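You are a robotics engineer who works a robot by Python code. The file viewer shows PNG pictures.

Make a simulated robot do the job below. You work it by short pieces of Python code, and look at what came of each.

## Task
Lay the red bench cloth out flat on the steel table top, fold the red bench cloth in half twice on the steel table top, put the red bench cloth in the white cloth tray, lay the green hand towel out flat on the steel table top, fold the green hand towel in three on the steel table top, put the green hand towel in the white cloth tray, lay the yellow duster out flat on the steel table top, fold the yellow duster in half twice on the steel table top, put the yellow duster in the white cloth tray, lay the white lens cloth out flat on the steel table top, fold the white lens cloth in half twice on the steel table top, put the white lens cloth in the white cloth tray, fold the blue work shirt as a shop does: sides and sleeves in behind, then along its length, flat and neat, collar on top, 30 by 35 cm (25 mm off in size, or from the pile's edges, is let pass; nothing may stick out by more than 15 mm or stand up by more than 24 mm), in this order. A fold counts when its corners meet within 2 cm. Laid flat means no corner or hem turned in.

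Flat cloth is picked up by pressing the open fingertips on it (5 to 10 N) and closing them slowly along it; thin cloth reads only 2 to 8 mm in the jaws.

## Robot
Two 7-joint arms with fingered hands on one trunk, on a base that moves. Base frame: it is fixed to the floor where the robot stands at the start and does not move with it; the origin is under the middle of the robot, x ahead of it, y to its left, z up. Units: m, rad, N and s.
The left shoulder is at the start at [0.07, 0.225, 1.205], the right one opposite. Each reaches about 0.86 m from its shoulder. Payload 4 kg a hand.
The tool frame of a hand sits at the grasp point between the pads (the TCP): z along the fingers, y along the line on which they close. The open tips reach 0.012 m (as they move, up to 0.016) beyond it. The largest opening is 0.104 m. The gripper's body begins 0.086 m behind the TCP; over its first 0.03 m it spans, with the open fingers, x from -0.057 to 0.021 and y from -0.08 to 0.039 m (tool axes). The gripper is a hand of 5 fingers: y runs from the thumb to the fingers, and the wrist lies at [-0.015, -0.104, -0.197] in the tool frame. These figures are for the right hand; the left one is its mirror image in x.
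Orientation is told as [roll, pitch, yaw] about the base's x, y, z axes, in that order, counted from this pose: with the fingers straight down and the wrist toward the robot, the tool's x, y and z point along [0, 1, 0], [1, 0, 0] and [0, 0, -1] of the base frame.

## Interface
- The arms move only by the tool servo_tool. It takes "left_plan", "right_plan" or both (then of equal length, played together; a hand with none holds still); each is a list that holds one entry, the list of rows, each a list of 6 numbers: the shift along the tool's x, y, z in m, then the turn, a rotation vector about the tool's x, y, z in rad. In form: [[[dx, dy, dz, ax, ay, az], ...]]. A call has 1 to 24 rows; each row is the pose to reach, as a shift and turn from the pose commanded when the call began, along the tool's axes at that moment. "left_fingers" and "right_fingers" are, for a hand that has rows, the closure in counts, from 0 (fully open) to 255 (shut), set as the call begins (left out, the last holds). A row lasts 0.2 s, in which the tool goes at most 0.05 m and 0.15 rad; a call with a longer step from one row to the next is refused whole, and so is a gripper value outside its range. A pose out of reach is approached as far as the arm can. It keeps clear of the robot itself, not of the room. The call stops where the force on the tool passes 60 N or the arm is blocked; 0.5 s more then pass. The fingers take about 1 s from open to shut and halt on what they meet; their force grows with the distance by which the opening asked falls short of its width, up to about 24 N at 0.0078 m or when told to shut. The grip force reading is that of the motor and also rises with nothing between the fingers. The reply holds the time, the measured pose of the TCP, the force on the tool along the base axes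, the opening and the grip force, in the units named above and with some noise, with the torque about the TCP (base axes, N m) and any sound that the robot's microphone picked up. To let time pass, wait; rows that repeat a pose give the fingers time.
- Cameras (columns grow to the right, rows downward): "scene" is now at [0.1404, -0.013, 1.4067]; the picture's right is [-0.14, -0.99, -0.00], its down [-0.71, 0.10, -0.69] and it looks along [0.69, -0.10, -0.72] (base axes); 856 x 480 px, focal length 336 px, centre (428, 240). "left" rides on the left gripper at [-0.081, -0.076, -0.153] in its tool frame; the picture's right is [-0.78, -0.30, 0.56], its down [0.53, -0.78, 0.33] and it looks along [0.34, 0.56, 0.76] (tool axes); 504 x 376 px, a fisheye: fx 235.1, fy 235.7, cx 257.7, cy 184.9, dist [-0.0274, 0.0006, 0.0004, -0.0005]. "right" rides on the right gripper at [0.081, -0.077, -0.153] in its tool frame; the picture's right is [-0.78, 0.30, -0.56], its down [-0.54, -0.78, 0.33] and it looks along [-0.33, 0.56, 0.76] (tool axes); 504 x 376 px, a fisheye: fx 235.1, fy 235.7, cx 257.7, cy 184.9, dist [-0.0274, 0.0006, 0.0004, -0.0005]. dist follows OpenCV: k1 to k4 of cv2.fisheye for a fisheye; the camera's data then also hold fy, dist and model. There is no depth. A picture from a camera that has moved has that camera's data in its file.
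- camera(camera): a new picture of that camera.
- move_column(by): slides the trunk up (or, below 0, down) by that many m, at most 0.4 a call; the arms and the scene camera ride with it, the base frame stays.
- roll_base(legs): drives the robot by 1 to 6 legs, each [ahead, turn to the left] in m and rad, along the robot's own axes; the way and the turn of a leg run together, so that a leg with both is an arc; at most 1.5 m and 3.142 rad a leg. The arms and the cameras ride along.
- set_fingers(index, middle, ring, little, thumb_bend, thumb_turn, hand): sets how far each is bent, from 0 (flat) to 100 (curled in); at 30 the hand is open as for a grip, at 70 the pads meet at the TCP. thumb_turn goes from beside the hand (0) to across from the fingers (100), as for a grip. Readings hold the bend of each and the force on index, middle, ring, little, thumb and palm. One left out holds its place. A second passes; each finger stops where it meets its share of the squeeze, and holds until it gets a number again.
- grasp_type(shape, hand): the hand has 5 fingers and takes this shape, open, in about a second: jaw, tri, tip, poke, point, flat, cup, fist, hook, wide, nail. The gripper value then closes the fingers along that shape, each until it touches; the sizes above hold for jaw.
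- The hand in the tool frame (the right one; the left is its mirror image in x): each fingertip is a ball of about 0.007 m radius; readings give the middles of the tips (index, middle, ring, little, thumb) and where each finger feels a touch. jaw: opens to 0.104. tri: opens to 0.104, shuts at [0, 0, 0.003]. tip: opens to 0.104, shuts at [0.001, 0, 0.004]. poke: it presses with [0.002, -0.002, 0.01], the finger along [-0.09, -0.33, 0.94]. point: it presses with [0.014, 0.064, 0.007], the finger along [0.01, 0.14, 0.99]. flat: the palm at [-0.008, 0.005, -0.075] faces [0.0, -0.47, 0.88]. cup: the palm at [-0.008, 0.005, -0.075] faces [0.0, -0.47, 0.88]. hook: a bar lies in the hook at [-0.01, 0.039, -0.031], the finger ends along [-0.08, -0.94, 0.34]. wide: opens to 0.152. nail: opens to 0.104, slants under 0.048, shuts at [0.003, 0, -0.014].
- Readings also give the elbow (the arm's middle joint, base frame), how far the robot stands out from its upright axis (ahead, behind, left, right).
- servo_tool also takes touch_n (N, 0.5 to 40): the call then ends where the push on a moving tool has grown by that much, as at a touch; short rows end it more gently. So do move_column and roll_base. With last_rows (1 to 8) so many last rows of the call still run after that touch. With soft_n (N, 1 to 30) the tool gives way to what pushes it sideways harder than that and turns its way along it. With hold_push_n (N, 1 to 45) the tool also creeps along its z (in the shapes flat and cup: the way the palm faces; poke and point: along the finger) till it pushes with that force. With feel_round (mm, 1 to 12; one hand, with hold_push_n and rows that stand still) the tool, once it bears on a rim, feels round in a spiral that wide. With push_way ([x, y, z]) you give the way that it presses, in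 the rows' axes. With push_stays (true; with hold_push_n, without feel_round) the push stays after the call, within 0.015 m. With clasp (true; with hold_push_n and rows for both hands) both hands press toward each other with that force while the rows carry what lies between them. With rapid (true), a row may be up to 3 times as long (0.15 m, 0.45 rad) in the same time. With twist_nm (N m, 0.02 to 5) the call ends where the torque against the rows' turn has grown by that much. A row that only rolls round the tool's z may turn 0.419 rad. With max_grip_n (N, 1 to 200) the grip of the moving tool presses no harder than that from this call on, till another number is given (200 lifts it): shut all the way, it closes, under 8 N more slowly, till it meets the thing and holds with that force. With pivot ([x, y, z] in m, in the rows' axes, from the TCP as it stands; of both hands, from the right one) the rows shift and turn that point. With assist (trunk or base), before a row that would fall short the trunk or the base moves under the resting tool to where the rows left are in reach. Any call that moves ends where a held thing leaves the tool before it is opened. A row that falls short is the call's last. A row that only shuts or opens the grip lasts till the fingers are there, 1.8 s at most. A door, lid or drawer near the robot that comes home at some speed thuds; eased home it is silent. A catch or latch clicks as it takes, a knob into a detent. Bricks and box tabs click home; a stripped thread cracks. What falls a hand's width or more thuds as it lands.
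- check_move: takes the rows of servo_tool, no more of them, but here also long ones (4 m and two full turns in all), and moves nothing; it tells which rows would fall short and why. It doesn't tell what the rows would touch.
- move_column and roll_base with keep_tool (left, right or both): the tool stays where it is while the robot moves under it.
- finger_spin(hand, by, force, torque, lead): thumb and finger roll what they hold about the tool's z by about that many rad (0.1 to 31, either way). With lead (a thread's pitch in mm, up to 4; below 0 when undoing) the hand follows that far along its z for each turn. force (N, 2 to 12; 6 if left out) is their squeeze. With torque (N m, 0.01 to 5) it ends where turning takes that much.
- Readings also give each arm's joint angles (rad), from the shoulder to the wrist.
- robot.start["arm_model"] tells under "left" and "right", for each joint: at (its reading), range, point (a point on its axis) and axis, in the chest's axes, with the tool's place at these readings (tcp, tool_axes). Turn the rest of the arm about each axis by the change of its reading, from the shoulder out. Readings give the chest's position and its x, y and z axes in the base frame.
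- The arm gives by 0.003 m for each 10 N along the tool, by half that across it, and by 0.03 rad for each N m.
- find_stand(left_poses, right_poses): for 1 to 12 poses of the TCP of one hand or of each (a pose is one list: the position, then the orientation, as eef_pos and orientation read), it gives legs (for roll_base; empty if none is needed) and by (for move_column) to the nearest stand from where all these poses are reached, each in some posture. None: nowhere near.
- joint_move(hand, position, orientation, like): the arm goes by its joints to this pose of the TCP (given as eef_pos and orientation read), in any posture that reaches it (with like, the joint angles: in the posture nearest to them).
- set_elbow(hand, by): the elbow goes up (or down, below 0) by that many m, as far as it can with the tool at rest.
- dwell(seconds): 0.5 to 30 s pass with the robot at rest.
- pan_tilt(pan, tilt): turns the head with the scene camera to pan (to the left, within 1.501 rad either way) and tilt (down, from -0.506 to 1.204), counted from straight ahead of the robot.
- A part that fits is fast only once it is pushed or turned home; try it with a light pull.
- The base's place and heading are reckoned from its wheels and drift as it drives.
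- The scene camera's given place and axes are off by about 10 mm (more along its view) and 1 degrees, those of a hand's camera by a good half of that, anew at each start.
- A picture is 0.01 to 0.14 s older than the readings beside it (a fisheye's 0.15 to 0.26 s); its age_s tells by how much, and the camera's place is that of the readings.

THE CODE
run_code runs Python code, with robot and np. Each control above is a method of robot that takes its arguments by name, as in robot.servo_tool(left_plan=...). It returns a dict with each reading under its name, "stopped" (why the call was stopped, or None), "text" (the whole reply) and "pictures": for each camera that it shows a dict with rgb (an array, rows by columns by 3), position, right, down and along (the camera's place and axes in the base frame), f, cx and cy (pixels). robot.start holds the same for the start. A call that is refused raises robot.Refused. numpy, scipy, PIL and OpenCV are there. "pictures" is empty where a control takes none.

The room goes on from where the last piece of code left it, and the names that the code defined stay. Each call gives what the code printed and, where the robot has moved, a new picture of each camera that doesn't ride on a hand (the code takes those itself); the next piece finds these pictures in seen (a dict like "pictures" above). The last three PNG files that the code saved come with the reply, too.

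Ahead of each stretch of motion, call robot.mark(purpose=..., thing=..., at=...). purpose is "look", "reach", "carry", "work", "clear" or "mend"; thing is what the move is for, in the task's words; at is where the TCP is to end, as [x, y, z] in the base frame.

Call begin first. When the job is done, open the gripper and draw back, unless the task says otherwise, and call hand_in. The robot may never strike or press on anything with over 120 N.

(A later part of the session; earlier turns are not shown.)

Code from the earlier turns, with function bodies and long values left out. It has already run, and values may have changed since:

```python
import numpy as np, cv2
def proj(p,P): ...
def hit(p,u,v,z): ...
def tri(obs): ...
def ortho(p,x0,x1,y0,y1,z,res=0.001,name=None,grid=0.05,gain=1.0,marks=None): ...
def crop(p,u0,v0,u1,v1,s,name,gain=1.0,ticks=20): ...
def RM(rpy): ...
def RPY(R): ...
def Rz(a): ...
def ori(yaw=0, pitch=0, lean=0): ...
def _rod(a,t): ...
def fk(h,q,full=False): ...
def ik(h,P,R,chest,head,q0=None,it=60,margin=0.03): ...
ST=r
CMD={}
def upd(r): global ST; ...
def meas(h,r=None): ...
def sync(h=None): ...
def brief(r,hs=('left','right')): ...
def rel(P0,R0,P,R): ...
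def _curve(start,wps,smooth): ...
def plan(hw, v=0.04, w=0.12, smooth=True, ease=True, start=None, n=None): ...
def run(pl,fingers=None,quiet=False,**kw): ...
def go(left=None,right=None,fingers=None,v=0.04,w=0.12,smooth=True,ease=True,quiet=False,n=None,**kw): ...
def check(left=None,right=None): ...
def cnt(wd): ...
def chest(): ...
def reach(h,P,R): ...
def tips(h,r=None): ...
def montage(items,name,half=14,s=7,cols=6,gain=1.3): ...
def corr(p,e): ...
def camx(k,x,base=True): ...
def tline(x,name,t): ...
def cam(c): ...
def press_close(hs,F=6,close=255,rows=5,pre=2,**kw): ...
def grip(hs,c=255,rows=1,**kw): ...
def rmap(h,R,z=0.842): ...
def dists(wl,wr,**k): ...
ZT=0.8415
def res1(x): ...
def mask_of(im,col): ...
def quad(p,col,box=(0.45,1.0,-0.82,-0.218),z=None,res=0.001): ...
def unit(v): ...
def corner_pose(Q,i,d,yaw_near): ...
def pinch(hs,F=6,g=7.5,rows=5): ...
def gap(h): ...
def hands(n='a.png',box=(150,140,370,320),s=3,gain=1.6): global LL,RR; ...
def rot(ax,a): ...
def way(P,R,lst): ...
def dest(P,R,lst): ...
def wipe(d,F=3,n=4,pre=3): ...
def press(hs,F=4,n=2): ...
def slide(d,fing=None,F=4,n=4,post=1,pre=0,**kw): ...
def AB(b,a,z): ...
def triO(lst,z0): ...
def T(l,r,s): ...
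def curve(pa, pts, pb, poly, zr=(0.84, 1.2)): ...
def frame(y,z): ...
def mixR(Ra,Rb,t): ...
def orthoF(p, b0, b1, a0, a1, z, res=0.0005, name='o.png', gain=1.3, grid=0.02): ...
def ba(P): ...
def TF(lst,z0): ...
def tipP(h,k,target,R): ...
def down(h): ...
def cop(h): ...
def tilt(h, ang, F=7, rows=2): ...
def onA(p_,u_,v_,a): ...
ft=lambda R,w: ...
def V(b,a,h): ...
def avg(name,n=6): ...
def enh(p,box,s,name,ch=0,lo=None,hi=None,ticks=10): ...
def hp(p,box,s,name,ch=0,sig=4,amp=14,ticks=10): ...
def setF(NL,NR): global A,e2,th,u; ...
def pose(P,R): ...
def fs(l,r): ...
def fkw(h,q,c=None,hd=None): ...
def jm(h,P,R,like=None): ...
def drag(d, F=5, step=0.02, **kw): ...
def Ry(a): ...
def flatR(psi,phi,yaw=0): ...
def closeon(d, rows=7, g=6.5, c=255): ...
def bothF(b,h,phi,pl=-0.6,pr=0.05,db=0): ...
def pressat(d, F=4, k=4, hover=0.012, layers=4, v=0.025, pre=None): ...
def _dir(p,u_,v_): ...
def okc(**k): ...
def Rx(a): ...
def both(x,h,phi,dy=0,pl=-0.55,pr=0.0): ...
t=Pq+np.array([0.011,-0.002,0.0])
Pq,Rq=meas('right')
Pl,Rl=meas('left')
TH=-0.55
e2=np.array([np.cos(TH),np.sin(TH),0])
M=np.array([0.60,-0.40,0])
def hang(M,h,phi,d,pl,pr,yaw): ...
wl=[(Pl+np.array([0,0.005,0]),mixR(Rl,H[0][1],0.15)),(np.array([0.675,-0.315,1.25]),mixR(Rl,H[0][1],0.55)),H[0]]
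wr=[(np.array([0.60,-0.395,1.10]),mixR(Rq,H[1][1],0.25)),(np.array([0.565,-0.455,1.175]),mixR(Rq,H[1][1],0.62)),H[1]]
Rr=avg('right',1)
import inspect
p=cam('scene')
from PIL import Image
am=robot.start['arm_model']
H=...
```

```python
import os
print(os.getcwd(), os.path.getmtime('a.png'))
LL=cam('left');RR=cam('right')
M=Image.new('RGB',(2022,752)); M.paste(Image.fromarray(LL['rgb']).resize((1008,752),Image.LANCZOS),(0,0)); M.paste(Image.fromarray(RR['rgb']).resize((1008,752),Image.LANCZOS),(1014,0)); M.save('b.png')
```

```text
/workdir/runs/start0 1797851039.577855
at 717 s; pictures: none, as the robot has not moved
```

View /workdir/runs/start0/b.png

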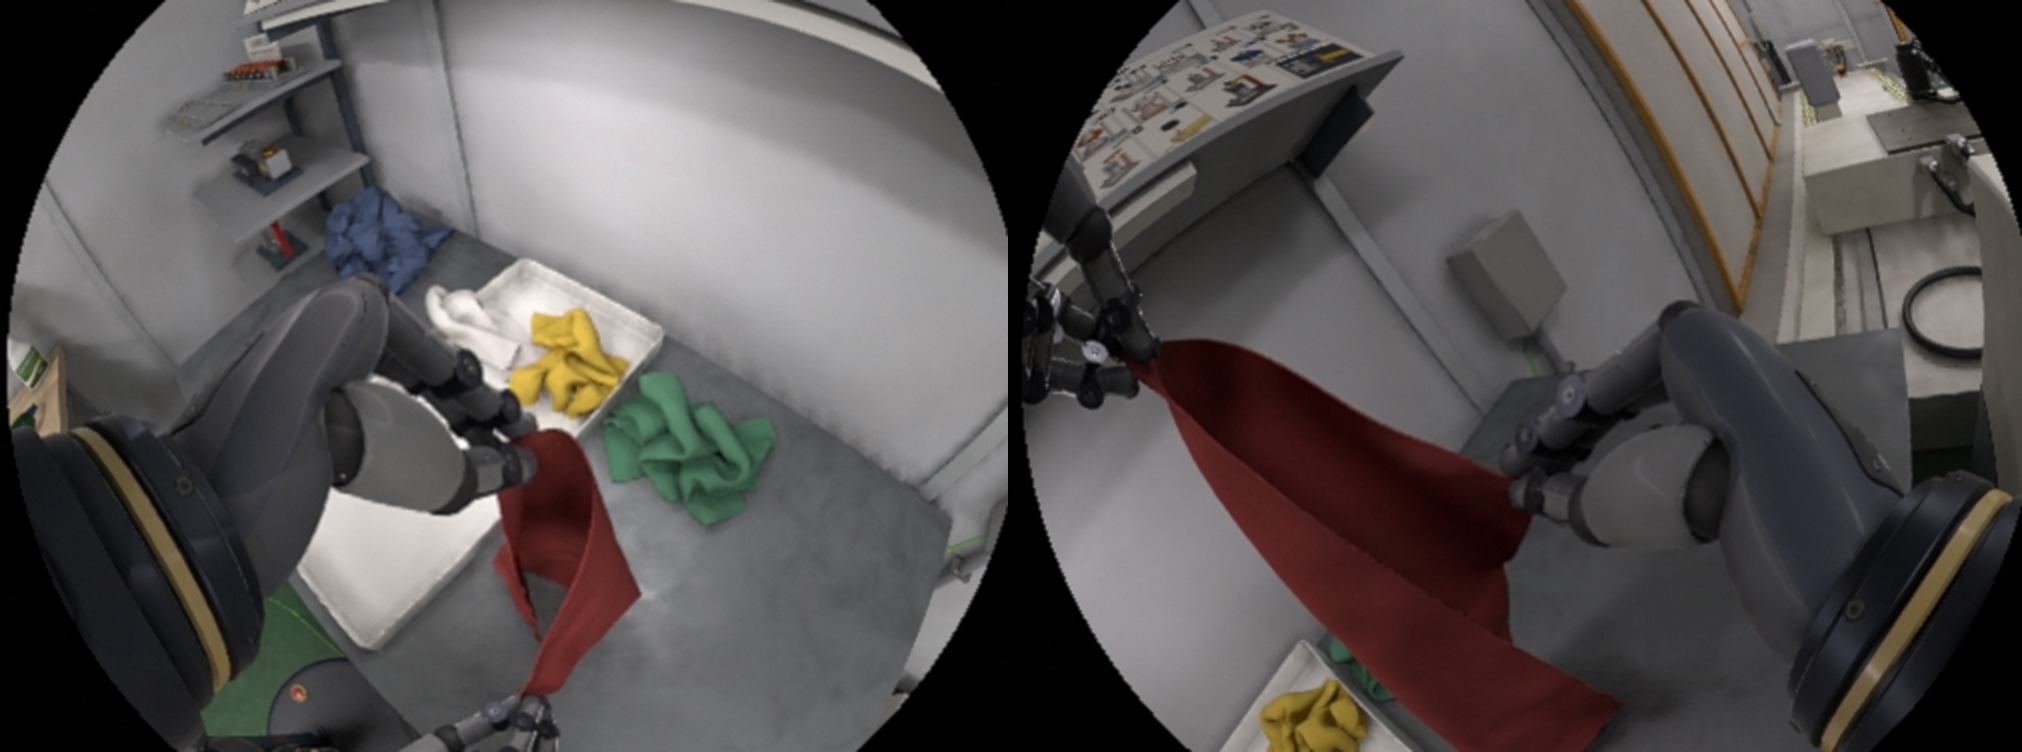

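```python
H=hang((0.60,-0.40),0.41,0.8,0.20,-0.55,0.75,-0.55)
WL=[wl[1],H[0]]; WR=[wr[1],H[1]]
print(okc(left=WL,right=WR)); dists(WL,WR)
_n=[0]
def nm(pre='p'):
    _n[0]+=1; return f'{pre}{_n[0]}.png'
def hands2(s=2,box=(0,0,504,376),gain=1.3):
    global LL,RR
    LL=cam('left');RR=cam('right'); ims=[]
    for p in (LL,RR):
        a=np.clip(p['rgb'][box[1]:box[3],box[0]:box[2]].astype(float)*gain,0,255).astype(np.uint8)
        ims.append(Image.fromarray(a).resize((int(a.shape[1]*s),int(a.shape[0]*s)),Image.LANCZOS))
    M=Image.new('RGB',(ims[0].width*2+6,ims[0].height)); M.paste(ims[0],(0,0)); M.paste(ims[1],(ims[0].width+6,0)); M.save(nm('h'))
if okc(left=WL,right=WR):
    robot.mark(purpose='work',thing='red bench cloth',at=[float(x) for x in H[1][0]])
    go(left=WL,right=WR,v=0.03)
    upd(robot.dwell(1.0)); hands2()
```

```text
True
left p [0.6512, -0.3155, 1.2501] o [-0.556, -0.774, -0.542] F [0.2, 0.2, -1.2] w 0.0001 gf 6.4 ff [0.1, 0.0, 0.1, 0.1, 0.0, 0.0] el [0.5245, 0.1774, 1.3848]
right p [0.5475, -0.4843, 1.2517] o [0.749, -0.775, -0.556] F [1.6, -0.2, 0.4] w 0.0001 gf 6.3 ff [0.1, 0.1, 0.1, 0.1, 0.1, 0.0] el [0.1107, -0.735, 1.3289]
t 721.3 stopped None 
Traceback (most recent call last):
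  File "code267", line 17, in <module>
    upd(robot.dwell(1.0)); hands2()
        ~~~~~~~~~~~^^^^^
TypeError: Robot.__getattr__.<locals>.call() takes 0 positional arguments but 1 was given
at 722 s; pictures: scene
```

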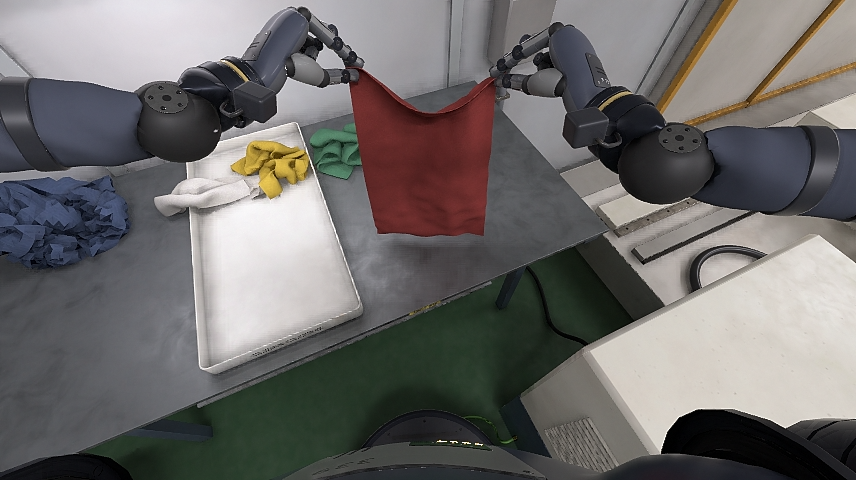

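```python
hands2()
p=cam('scene'); crop(p,320,40,540,260,4,nm('c'))
print(gap('left'),gap('right'))
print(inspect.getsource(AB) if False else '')
th=-0.55
def hangseq(M0,th,d,seq,pl,pr):
    e=np.array([np.cos(th),np.sin(th)])
    WL=[];WR=[]
    for b,h,phi,*rest in seq:
        a,c=hang(np.array(M0)+e*b,h,phi,d,pl,rest[0] if rest else pr,th); WL.append(a);WR.append(c)
    return WL,WR
for M0 in ((0.575,-0.40),(0.56,-0.39),(0.58,-0.42)):
  for pr in (0.75,0.5):
    seq=[(0,0.385,0.8,0.75),(0.03,0.33,0.85),(0.11,0.255,0.9),(0.20,0.185,1.0),(0.15,0.155,1.0),(0.09,0.115,1.0),(0.045,0.065,0.95),(0.016,0.021,0.92)]
    WL,WR=hangseq(M0,th,0.213,seq,-0.55,pr)
    print(M0,pr,okc(left=WL,right=WR))
```

```text
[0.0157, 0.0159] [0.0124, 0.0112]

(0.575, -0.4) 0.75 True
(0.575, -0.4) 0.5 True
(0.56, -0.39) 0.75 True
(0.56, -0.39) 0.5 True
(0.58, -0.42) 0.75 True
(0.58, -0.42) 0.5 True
at 722 s; pictures: scene, c2.png
```

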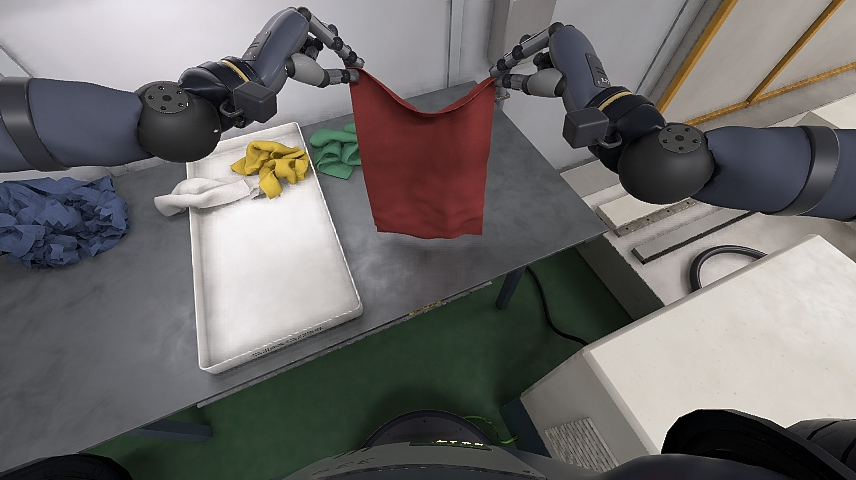

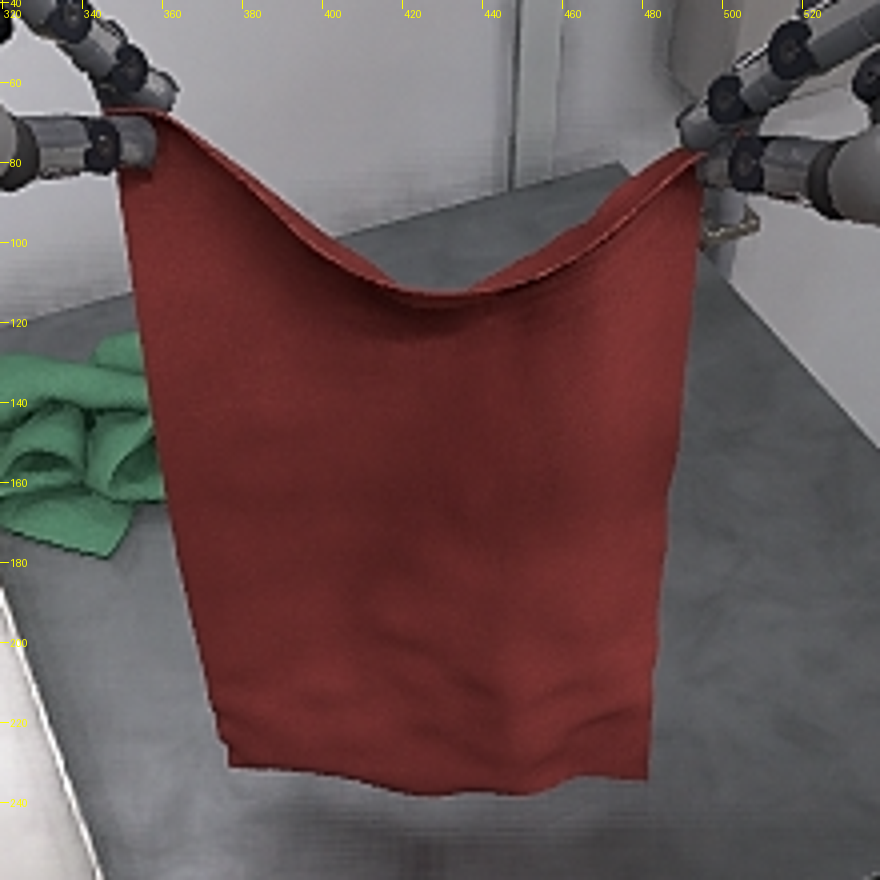

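```python
hands2(s=4,box=(170,170,370,330),gain=1.7)
print(tips('right')); print(ST['right_finger forces'])
```

```text
[[ 0.5514 -0.4753  1.2547]
 [ 0.5549 -0.4907  1.2491]
 [ 0.4933 -0.5238  1.27  ]
 [ 0.4878 -0.5364  1.2666]
 [ 0.548  -0.4827  1.2454]]
[0.1, 0.1, 0.1, 0.1, 0.1, 0.0]
at 722 s; pictures: h3.png
```

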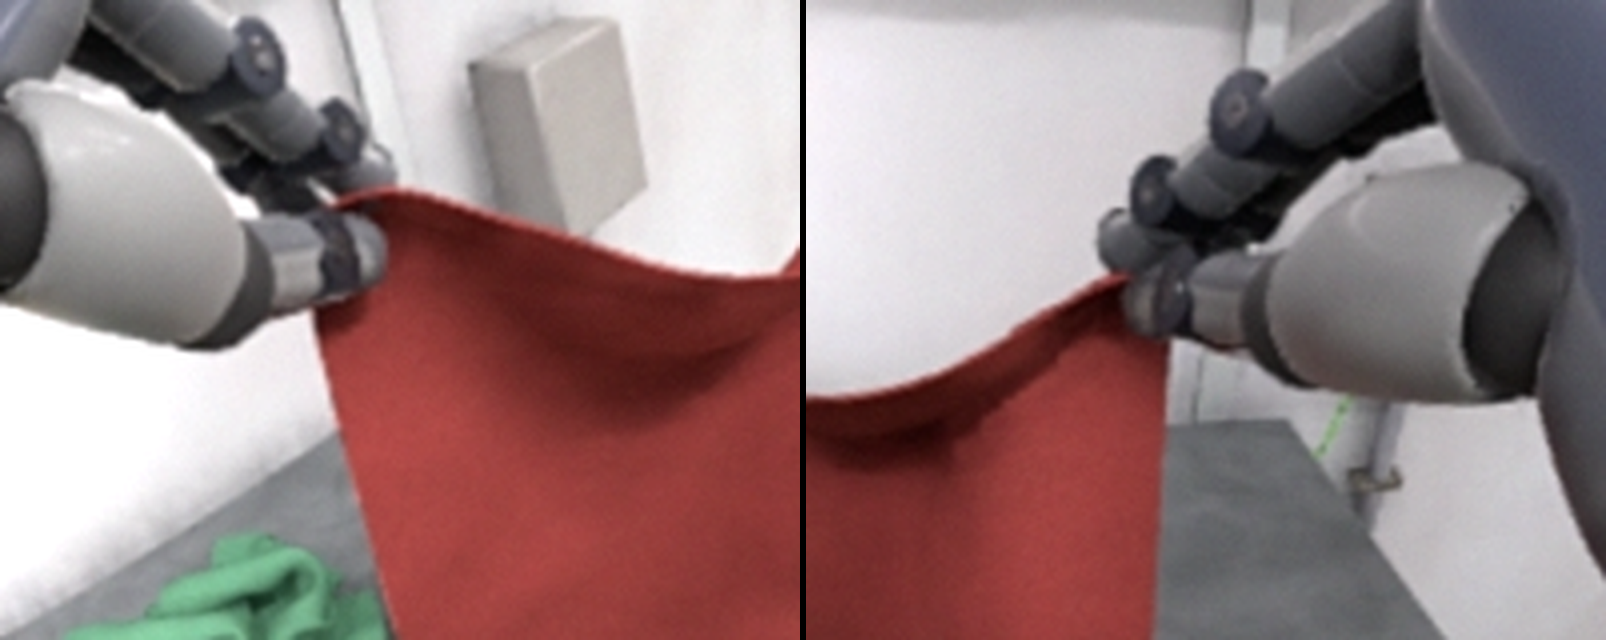

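```python
M0=(0.575,-0.40)
seq=[(0,0.39,0.8,0.75),(0.035,0.335,0.85,0.7),(0.115,0.258,0.9,0.6),(0.20,0.185,1.0,0.55)]
WL,WR=hangseq(M0,th,0.218,seq,-0.55,0.6)
if okc(left=WL,right=WR):
    robot.mark(purpose='work',thing='red bench cloth',at=[float(x) for x in WR[-1][0]])
    go(left=WL,right=WR,v=0.025)
    hands2(s=1.9); p=cam('scene'); crop(p,320,80,560,300,4,nm('c'))
print(gap('left'),gap('right'))
```

```text
left p [0.8023, -0.4114, 1.0246] o [-0.555, -0.575, -0.551] F [0.2, -1.2, -0.6] w 0.0001 gf 6.5 ff [0.0, 0.0, 0.1, 0.0, 0.0, 0.0] el [0.5494, 0.027, 1.1884]
right p [0.6875, -0.5978, 1.0278] o [0.552, -0.575, -0.552] F [0.7, -0.2, 0.4] w 0.0001 gf 6.5 ff [0.0, 0.1, 0.0, 0.0, 0.0, 0.0] el [0.2247, -0.6989, 1.2613]
t 725.5 stopped None 
[0.0157, 0.0171] [0.0127, 0.0111]
at 726 s; pictures: scene, h4.png, c5.png
```

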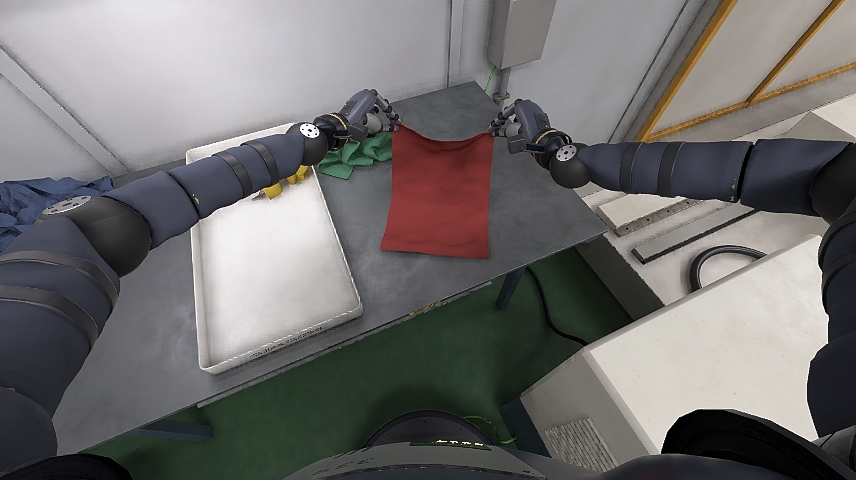

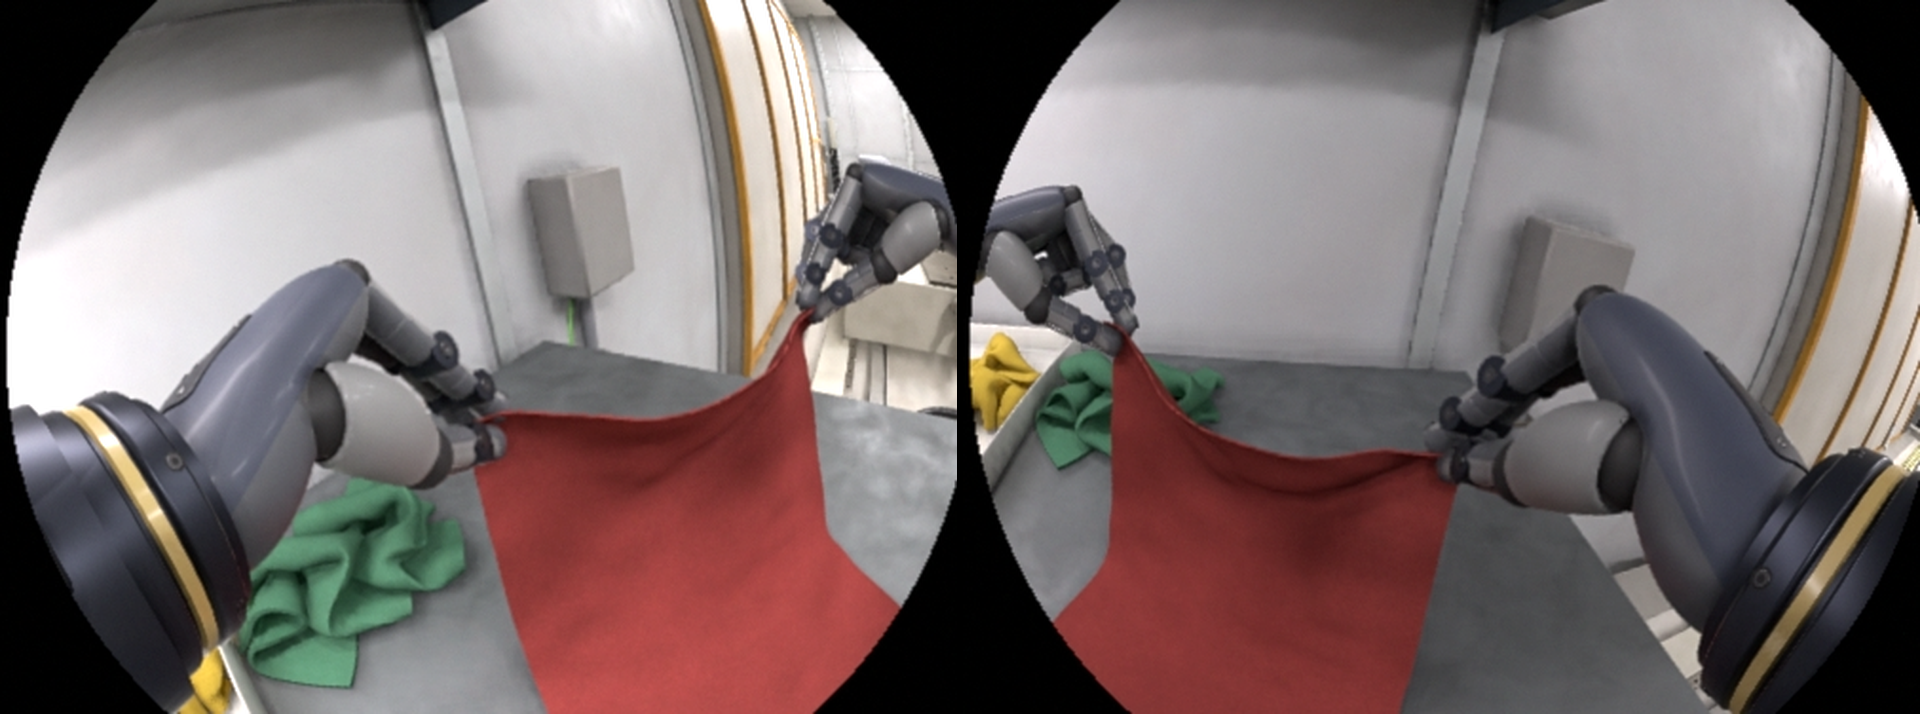

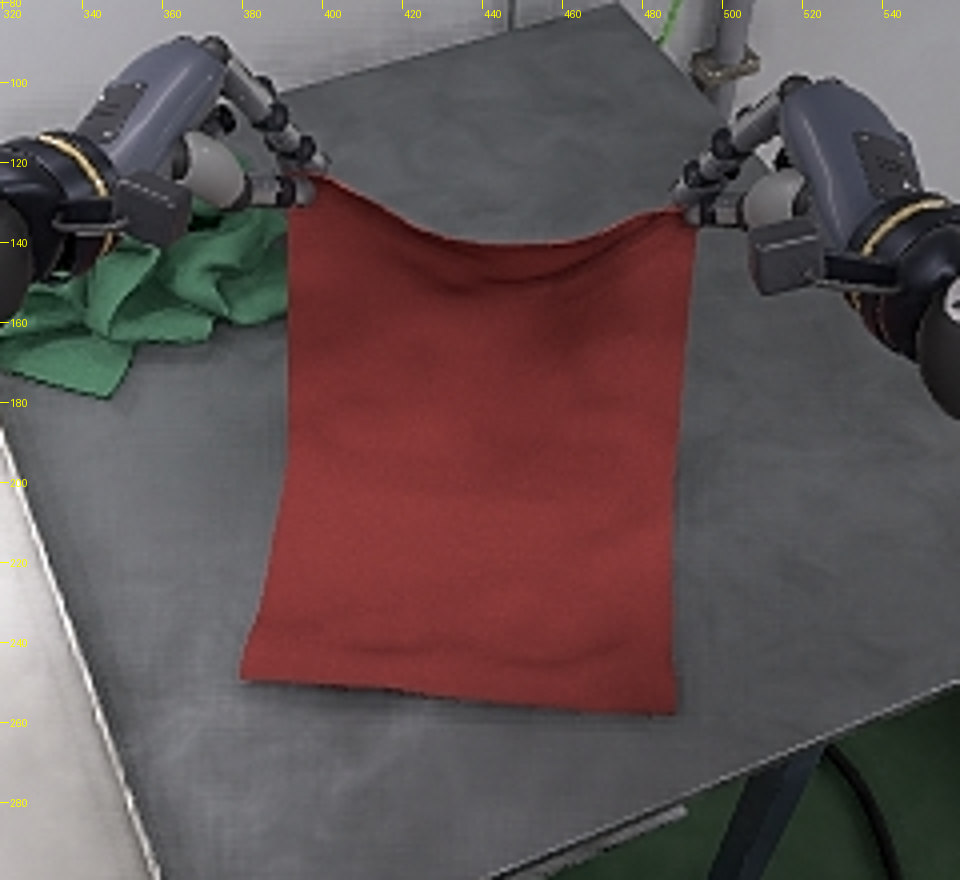

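```python
p=avg('scene',4)
NL=hit(p,379.5,249,ZT+0.003); NR=hit(p,488.5,258,ZT+0.002); print(NL,NR)
setF(NL,NR)
print('hands b,a',ba(meas('left')[0]),ba(meas('right')[0]), 'NR',ba(NR))
# side edges at the bend
print(ba(hit(p,391,199,ZT+0.003)),ba(hit(p,487.5,206,ZT+0.003)))
print('thumbs',ba(tips('left')[4]),ba(tips('right')[4]))
# held side edges near pinches
print(tri([(p,391.5,131),(LL,476/1.9,466/1.9),(RR,(1114-963)/1.9,362/1.9)]))
print(tri([(p,493.5,136),(LL,806/1.9,325/1.9),(RR,(1458-963)/1.9,484/1.9)]))
```

```text
[ 0.6236 -0.2898  0.8445] [ 0.5002 -0.5054  0.8435]
A [ 0.6236 -0.2898  0.8415] th -0.52 len 0.2485
hands b,a [ 0.2155 -0.0168  0.1831] [ 0.2085 -0.2356  0.1863] NR [ 0.     -0.2485  0.002 ]
[ 0.1497 -0.0028  0.003 ] [ 0.1494 -0.2459  0.003 ]
thumbs [ 0.2084 -0.0192  0.1745] [ 0.207  -0.2351  0.18  ]
(array([ 0.8075, -0.4069,  0.9983]), [0.0026, 0.0014, 0.0023])
(array([ 0.6921, -0.6039,  1.0045]), [0.0022, 0.0008, 0.0025])
at 726 s; pictures: none, as the robot has not moved
```

```python
aL,aR=-0.014,-0.238
seq=[(0.19,0.176,1.0),(0.135,0.165,1.0),(0.08,0.132,0.98),(0.045,0.088,0.95),(0.026,0.05,0.93)]
WL=[];WR=[]
for b,h_,ph in seq:
    a,c=bothF(b,h_,ph,-0.55,0.5,db=-0.003); WL.append(a);WR.append(c)
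if okc(left=WL,right=WR):
    robot.mark(purpose='work',thing='red bench cloth',at=[float(x) for x in WR[-1][0]])
    go(left=WL,right=WR,v=0.022)
    hands2(s=1.9); p=cam('scene'); crop(p,320,120,560,320,4,nm('c'))
print(gap('left'),gap('right'))
```

```text
left p [0.6403, -0.3157, 0.8921] o [-0.553, -0.636, -0.52] F [0.7, -0.2, -1.0] w 0.0001 gf 6.3 ff [0.0, 0.1, 0.0, 0.0, 0.0, 0.0] el [0.483, 0.1311, 1.1212]
right p [0.523, -0.5058, 0.8927] o [0.501, -0.637, -0.525] F [0.1, -0.1, 0.8] w 0.0001 gf 6.5 ff [0.0, 0.1, 0.0, 0.0, 0.0, 0.0] el [0.1843, -0.6892, 1.1809]
t 729.0 stopped None 
[0.0157, 0.0171] [0.0127, 0.0111]
at 729 s; pictures: scene, h6.png, c7.png
```

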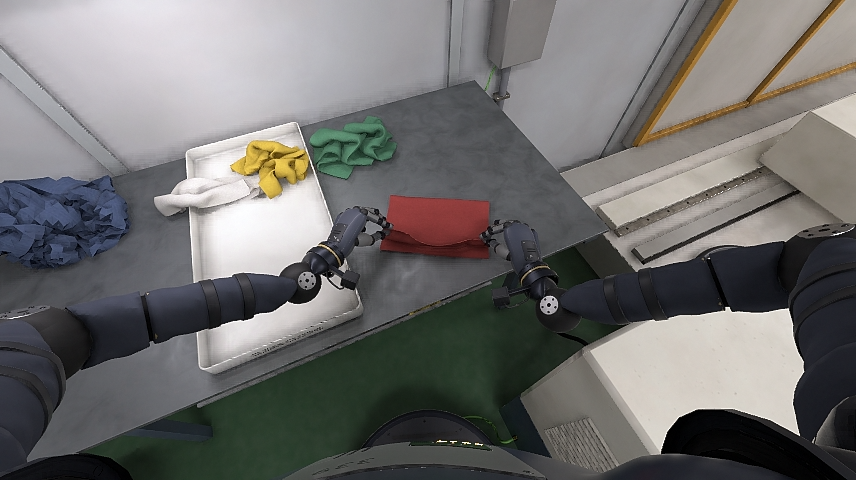

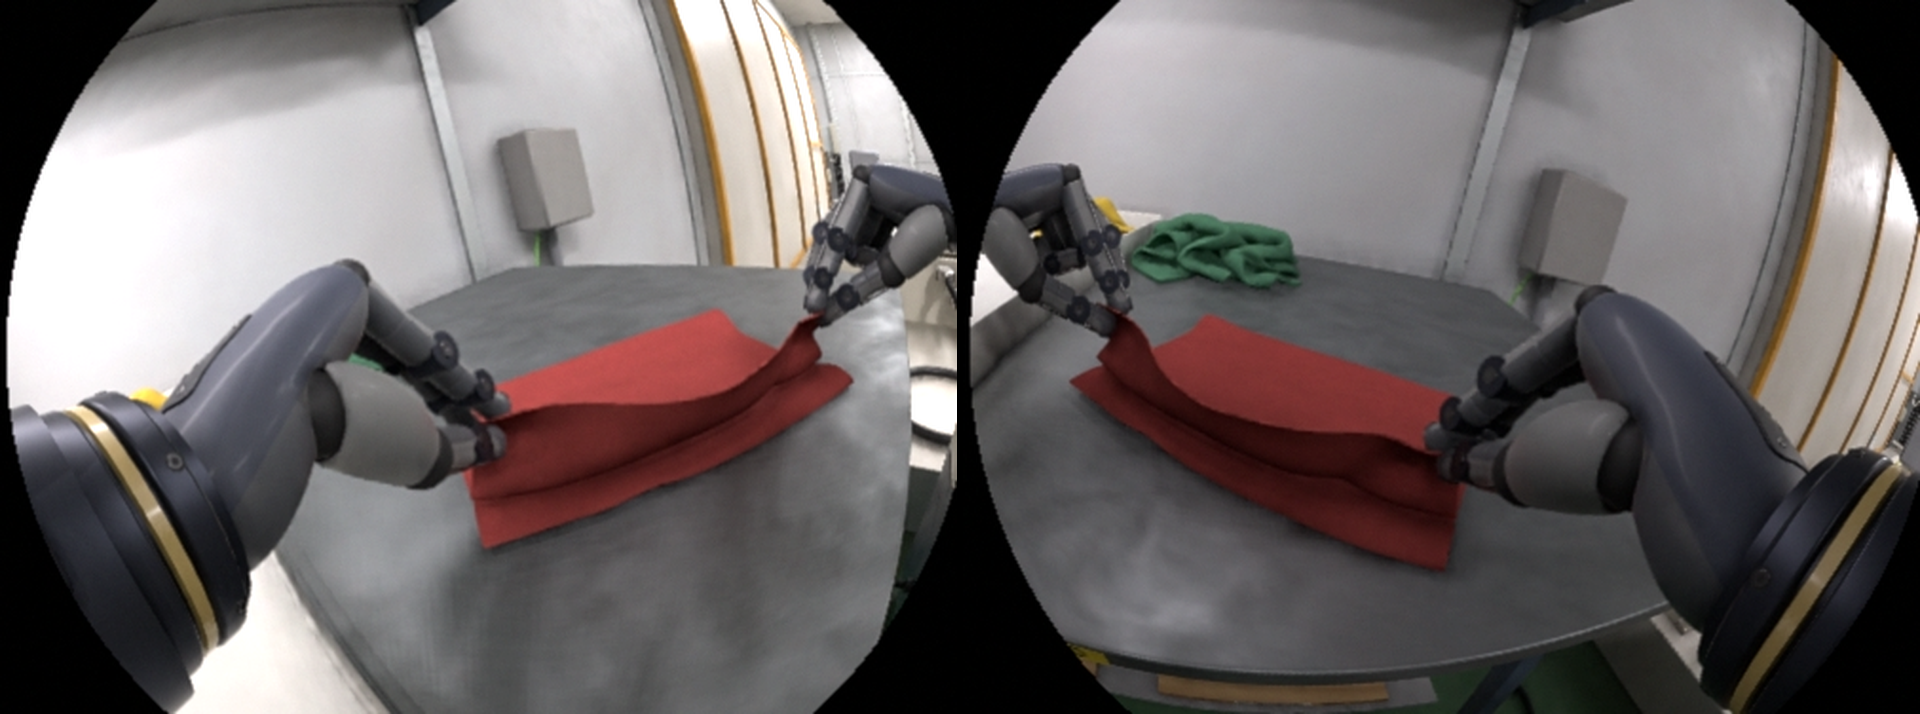

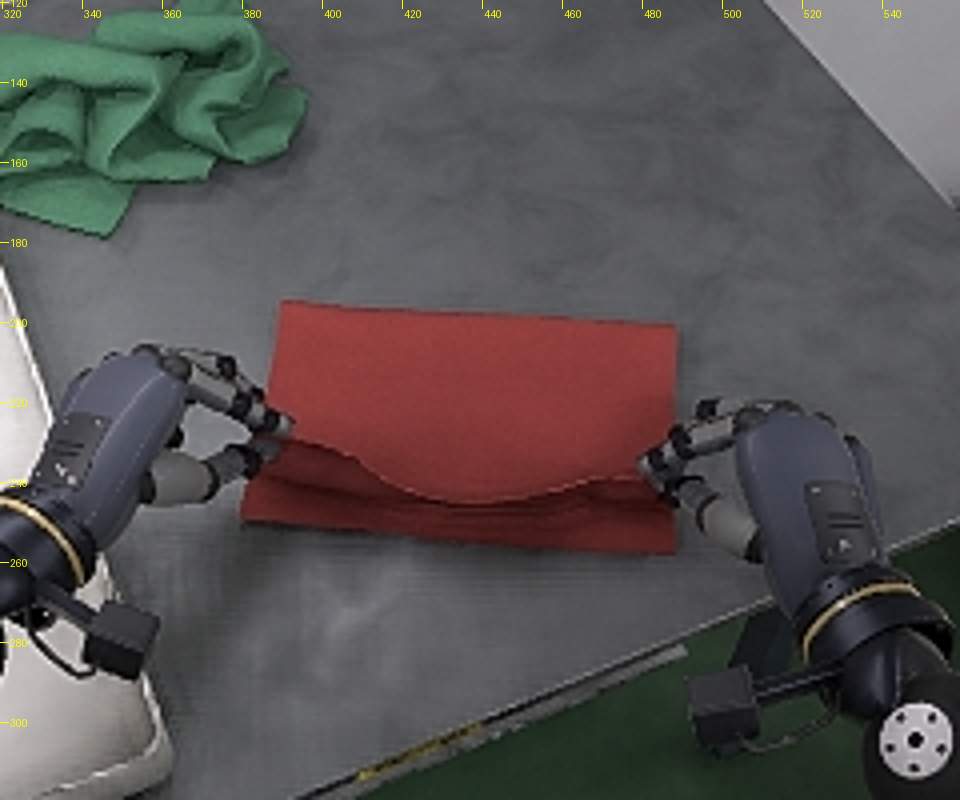

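```python
p=avg('scene',4)
def T(*a):
    P,res=tri(list(a)); print(np.round(ba(P),4),res); return P
R_=lambda x,y:(RR,(x-963)/1.9,y/1.9); L_=lambda x,y:(LL,x/1.9,y/1.9)
T((p,389.5,194.5),R_(1209,316))
T((p,488.5,200.5),L_(720,310))
T((p,380,249.5),R_(1071,381),L_(485,547))
T((p,488,257.5),R_(1445,570),L_(853,381))
T(R_(1098,356),L_(474,497))
T(R_(1455,514),L_(821,354))
hands2(s=5,box=(200,140,390,320),gain=1.6)
crop(LL,360,140,470,230,8,nm('c'),gain=1.6); crop(RR,30,140,160,230,8,nm('c'),gain=1.6)
```

```text
[0.1584 0.0027 0.0071] [0.001, 0.001]
[ 0.1537 -0.2486  0.0126] [0.0039, 0.0039]
[-0.0023 -0.0012  0.0034] [0.0004, 0.0015, 0.0013]
[-0.0009 -0.2478  0.0001] [0.0021, 0.0003, 0.0018]
[ 0.0228 -0.003   0.0134] [0.0009, 0.0009]
[ 0.0268 -0.2448  0.0105] [0.0004, 0.0004]
at 729 s; pictures: h8.png, c9.png, c10.png
```

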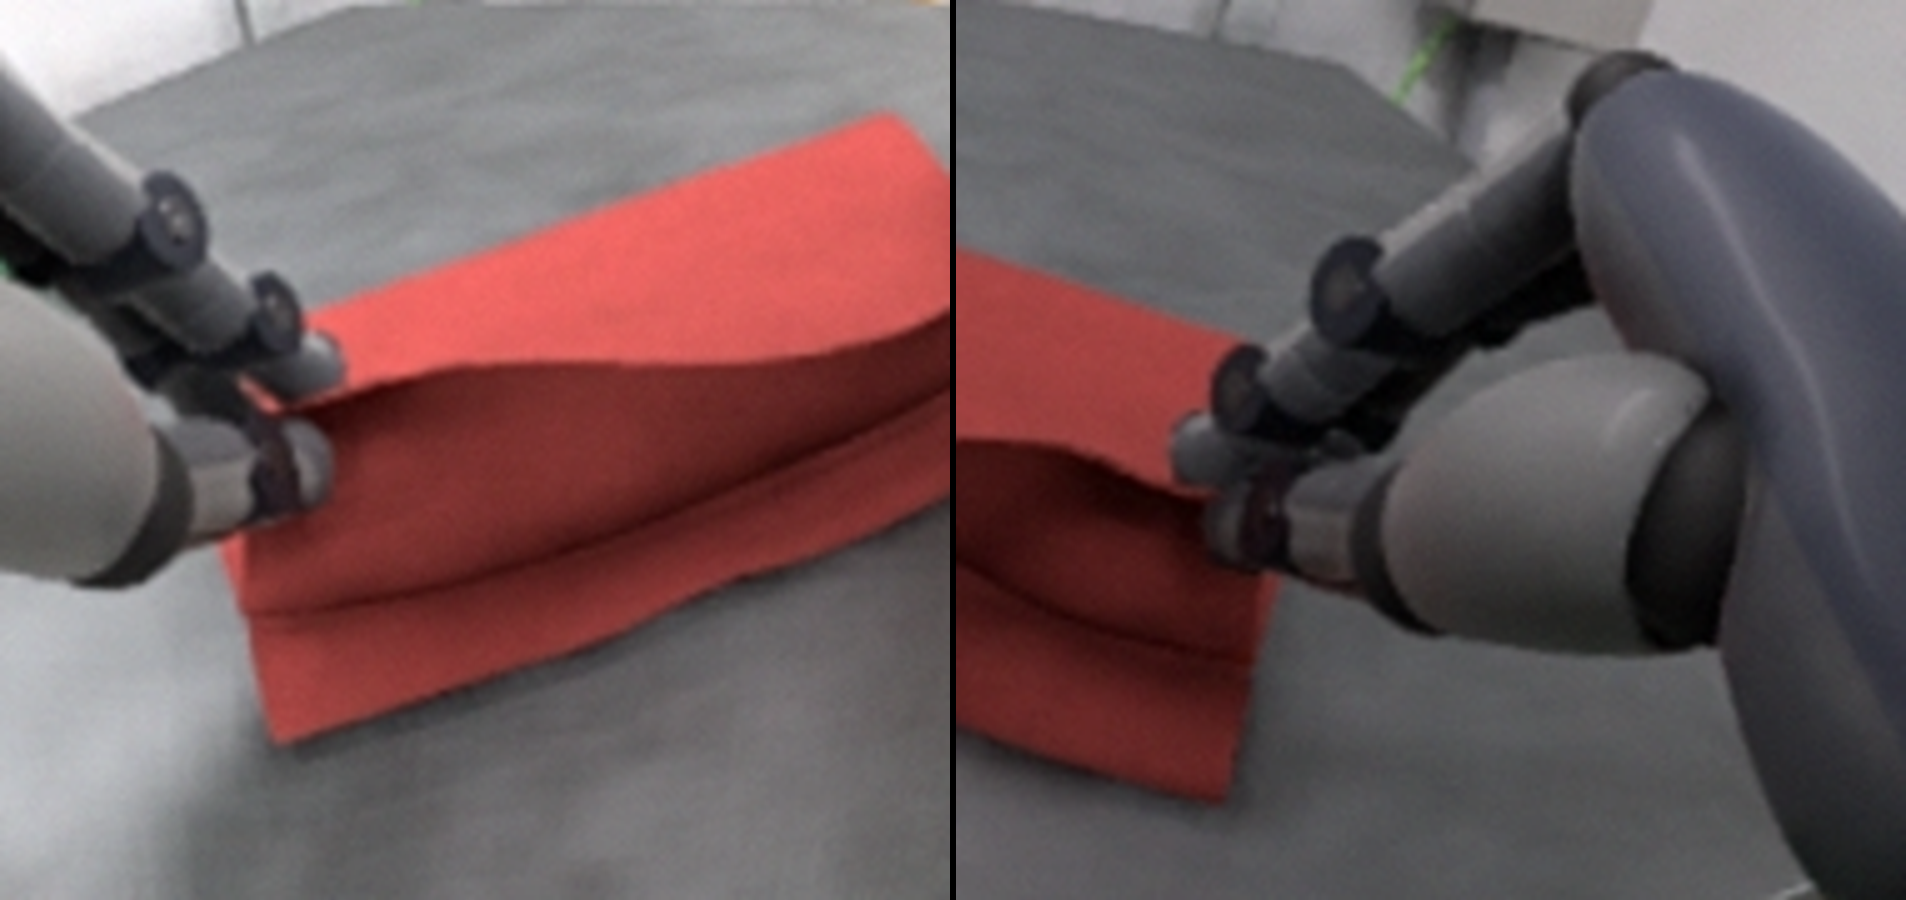

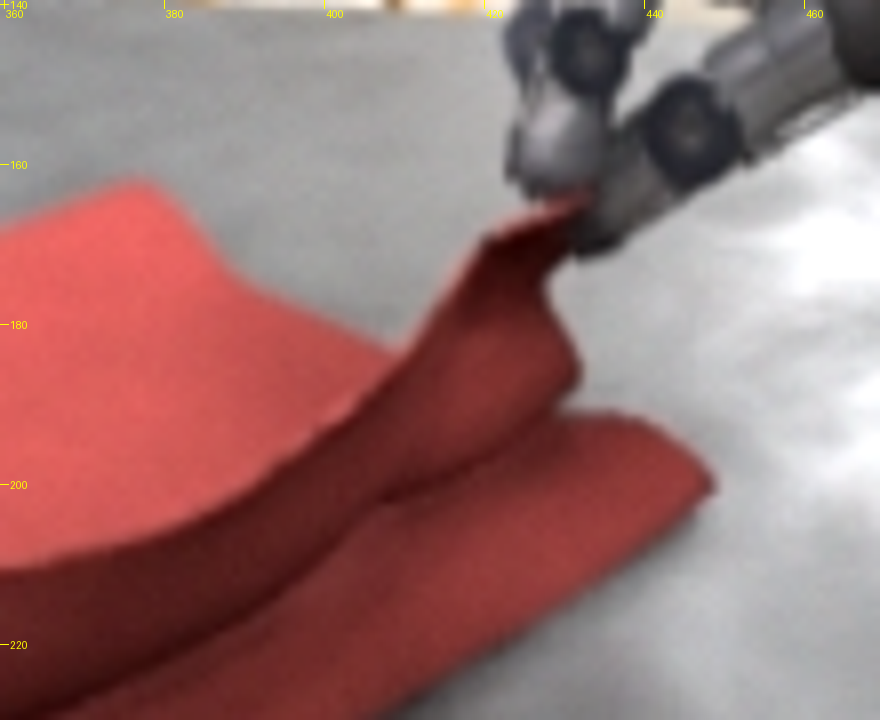

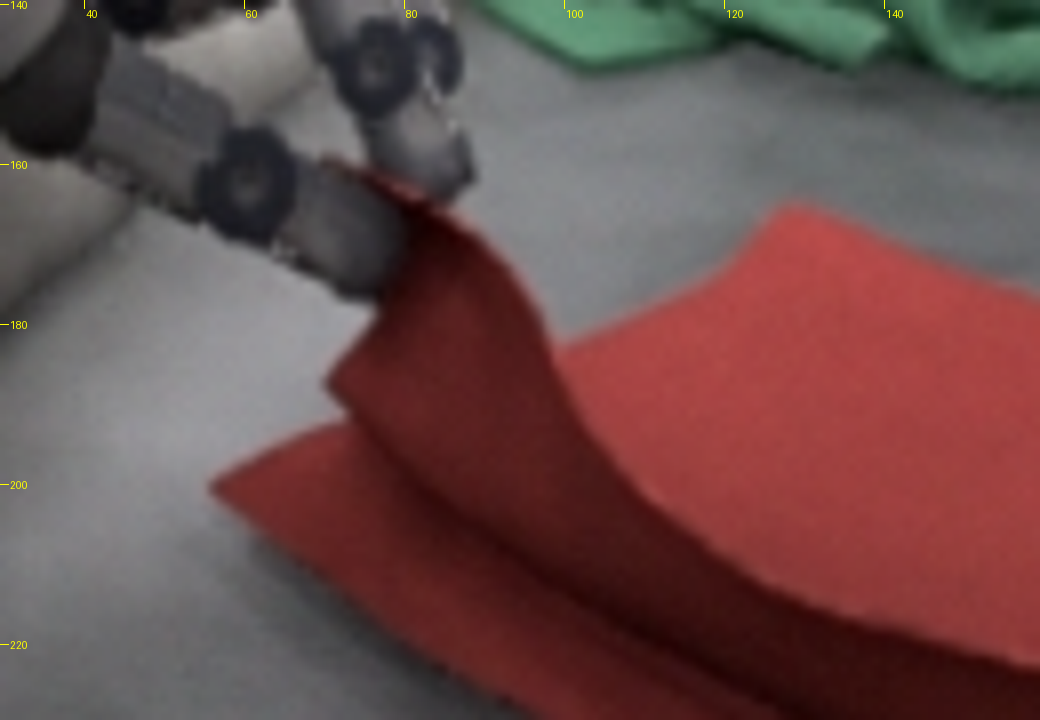

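```python
for (uu,vv),Ph in (((377,231),np.array([0.655,-0.308,1.25])),((481.5,234),np.array([0.545,-0.49,1.25]))):
    for z in (0.85,0.87,0.89,0.91): print(z,(hit(p,uu,vv,z)-Ph).round(3))
LL=avg('left',4);RR=avg('right',4)
crop(LL,230,230,330,310,9,nm('c'),gain=1.8); crop(RR,180,240,280,320,9,nm('c'),gain=1.8); crop(p,370,225,500,270,10,nm('c'),gain=1.8)
```

```text
0.85 [ 0.014  0.008 -0.4  ]
0.87 [-0.001  0.01  -0.38 ]
0.89 [-0.015  0.012 -0.36 ]
0.91 [-0.029  0.014 -0.34 ]
0.85 [ 0.015 -0.029 -0.4  ]
0.87 [ 0.004 -0.02  -0.38 ]
0.89 [-0.007 -0.011 -0.36 ]
0.91 [-0.018 -0.003 -0.34 ]
at 729 s; pictures: c11.png, c12.png, c13.png
```

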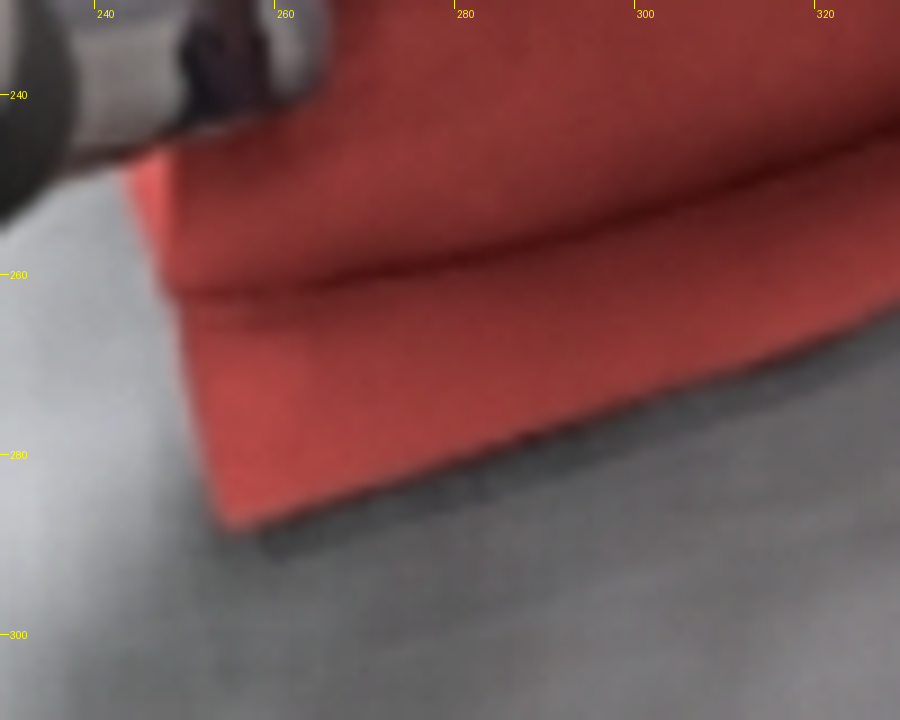

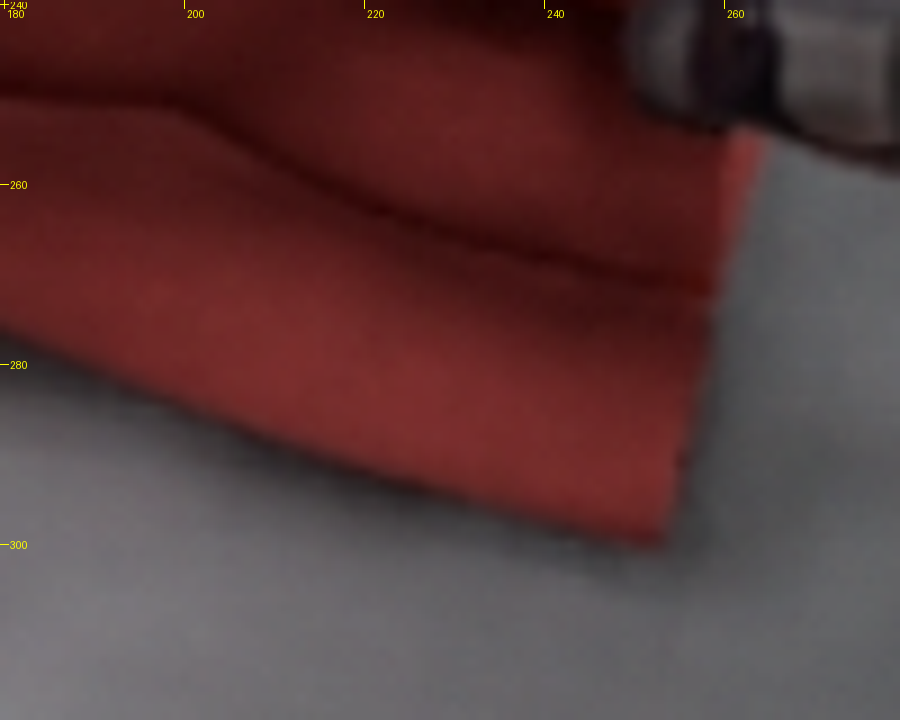

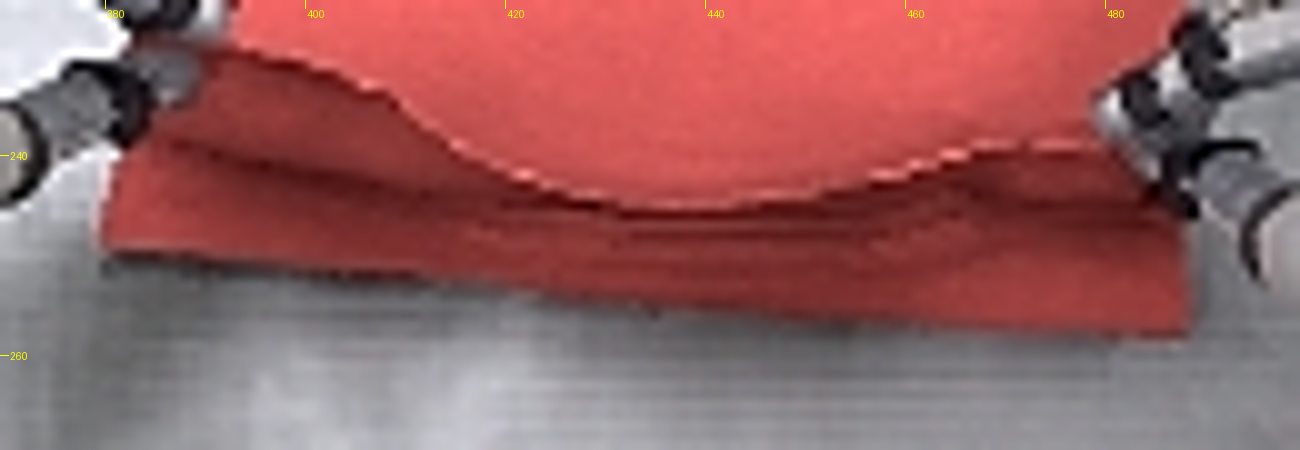

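```python
seq=[(0.06,0.115,0.95,0.5),(0.09,0.21,0.95,0.55),(0.04,0.32,0.85,0.7),(-0.045,0.412,0.78,0.75)]
aL,aR=-0.015,-0.236
WL=[];WR=[]
for b,h_,ph,pr in seq:
    a,c=bothF(b,h_,ph,-0.55,pr); WL.append(a);WR.append(c)
print(okc(left=WL,right=WR))
if okc(left=WL,right=WR):
    robot.mark(purpose='mend',thing='red bench cloth',at=[float(x) for x in WR[-1][0]])
    go(left=WL,right=WR,v=0.025)
    upd(robot.dwell(seconds=1.0))
    hands2(s=1.9); p=cam('scene'); crop(p,320,60,560,300,4,nm('c'))
print(gap('left'),gap('right'))
```

```text
False
[0.0157, 0.0171] [0.0127, 0.0111]
at 729 s; pictures: scene
```

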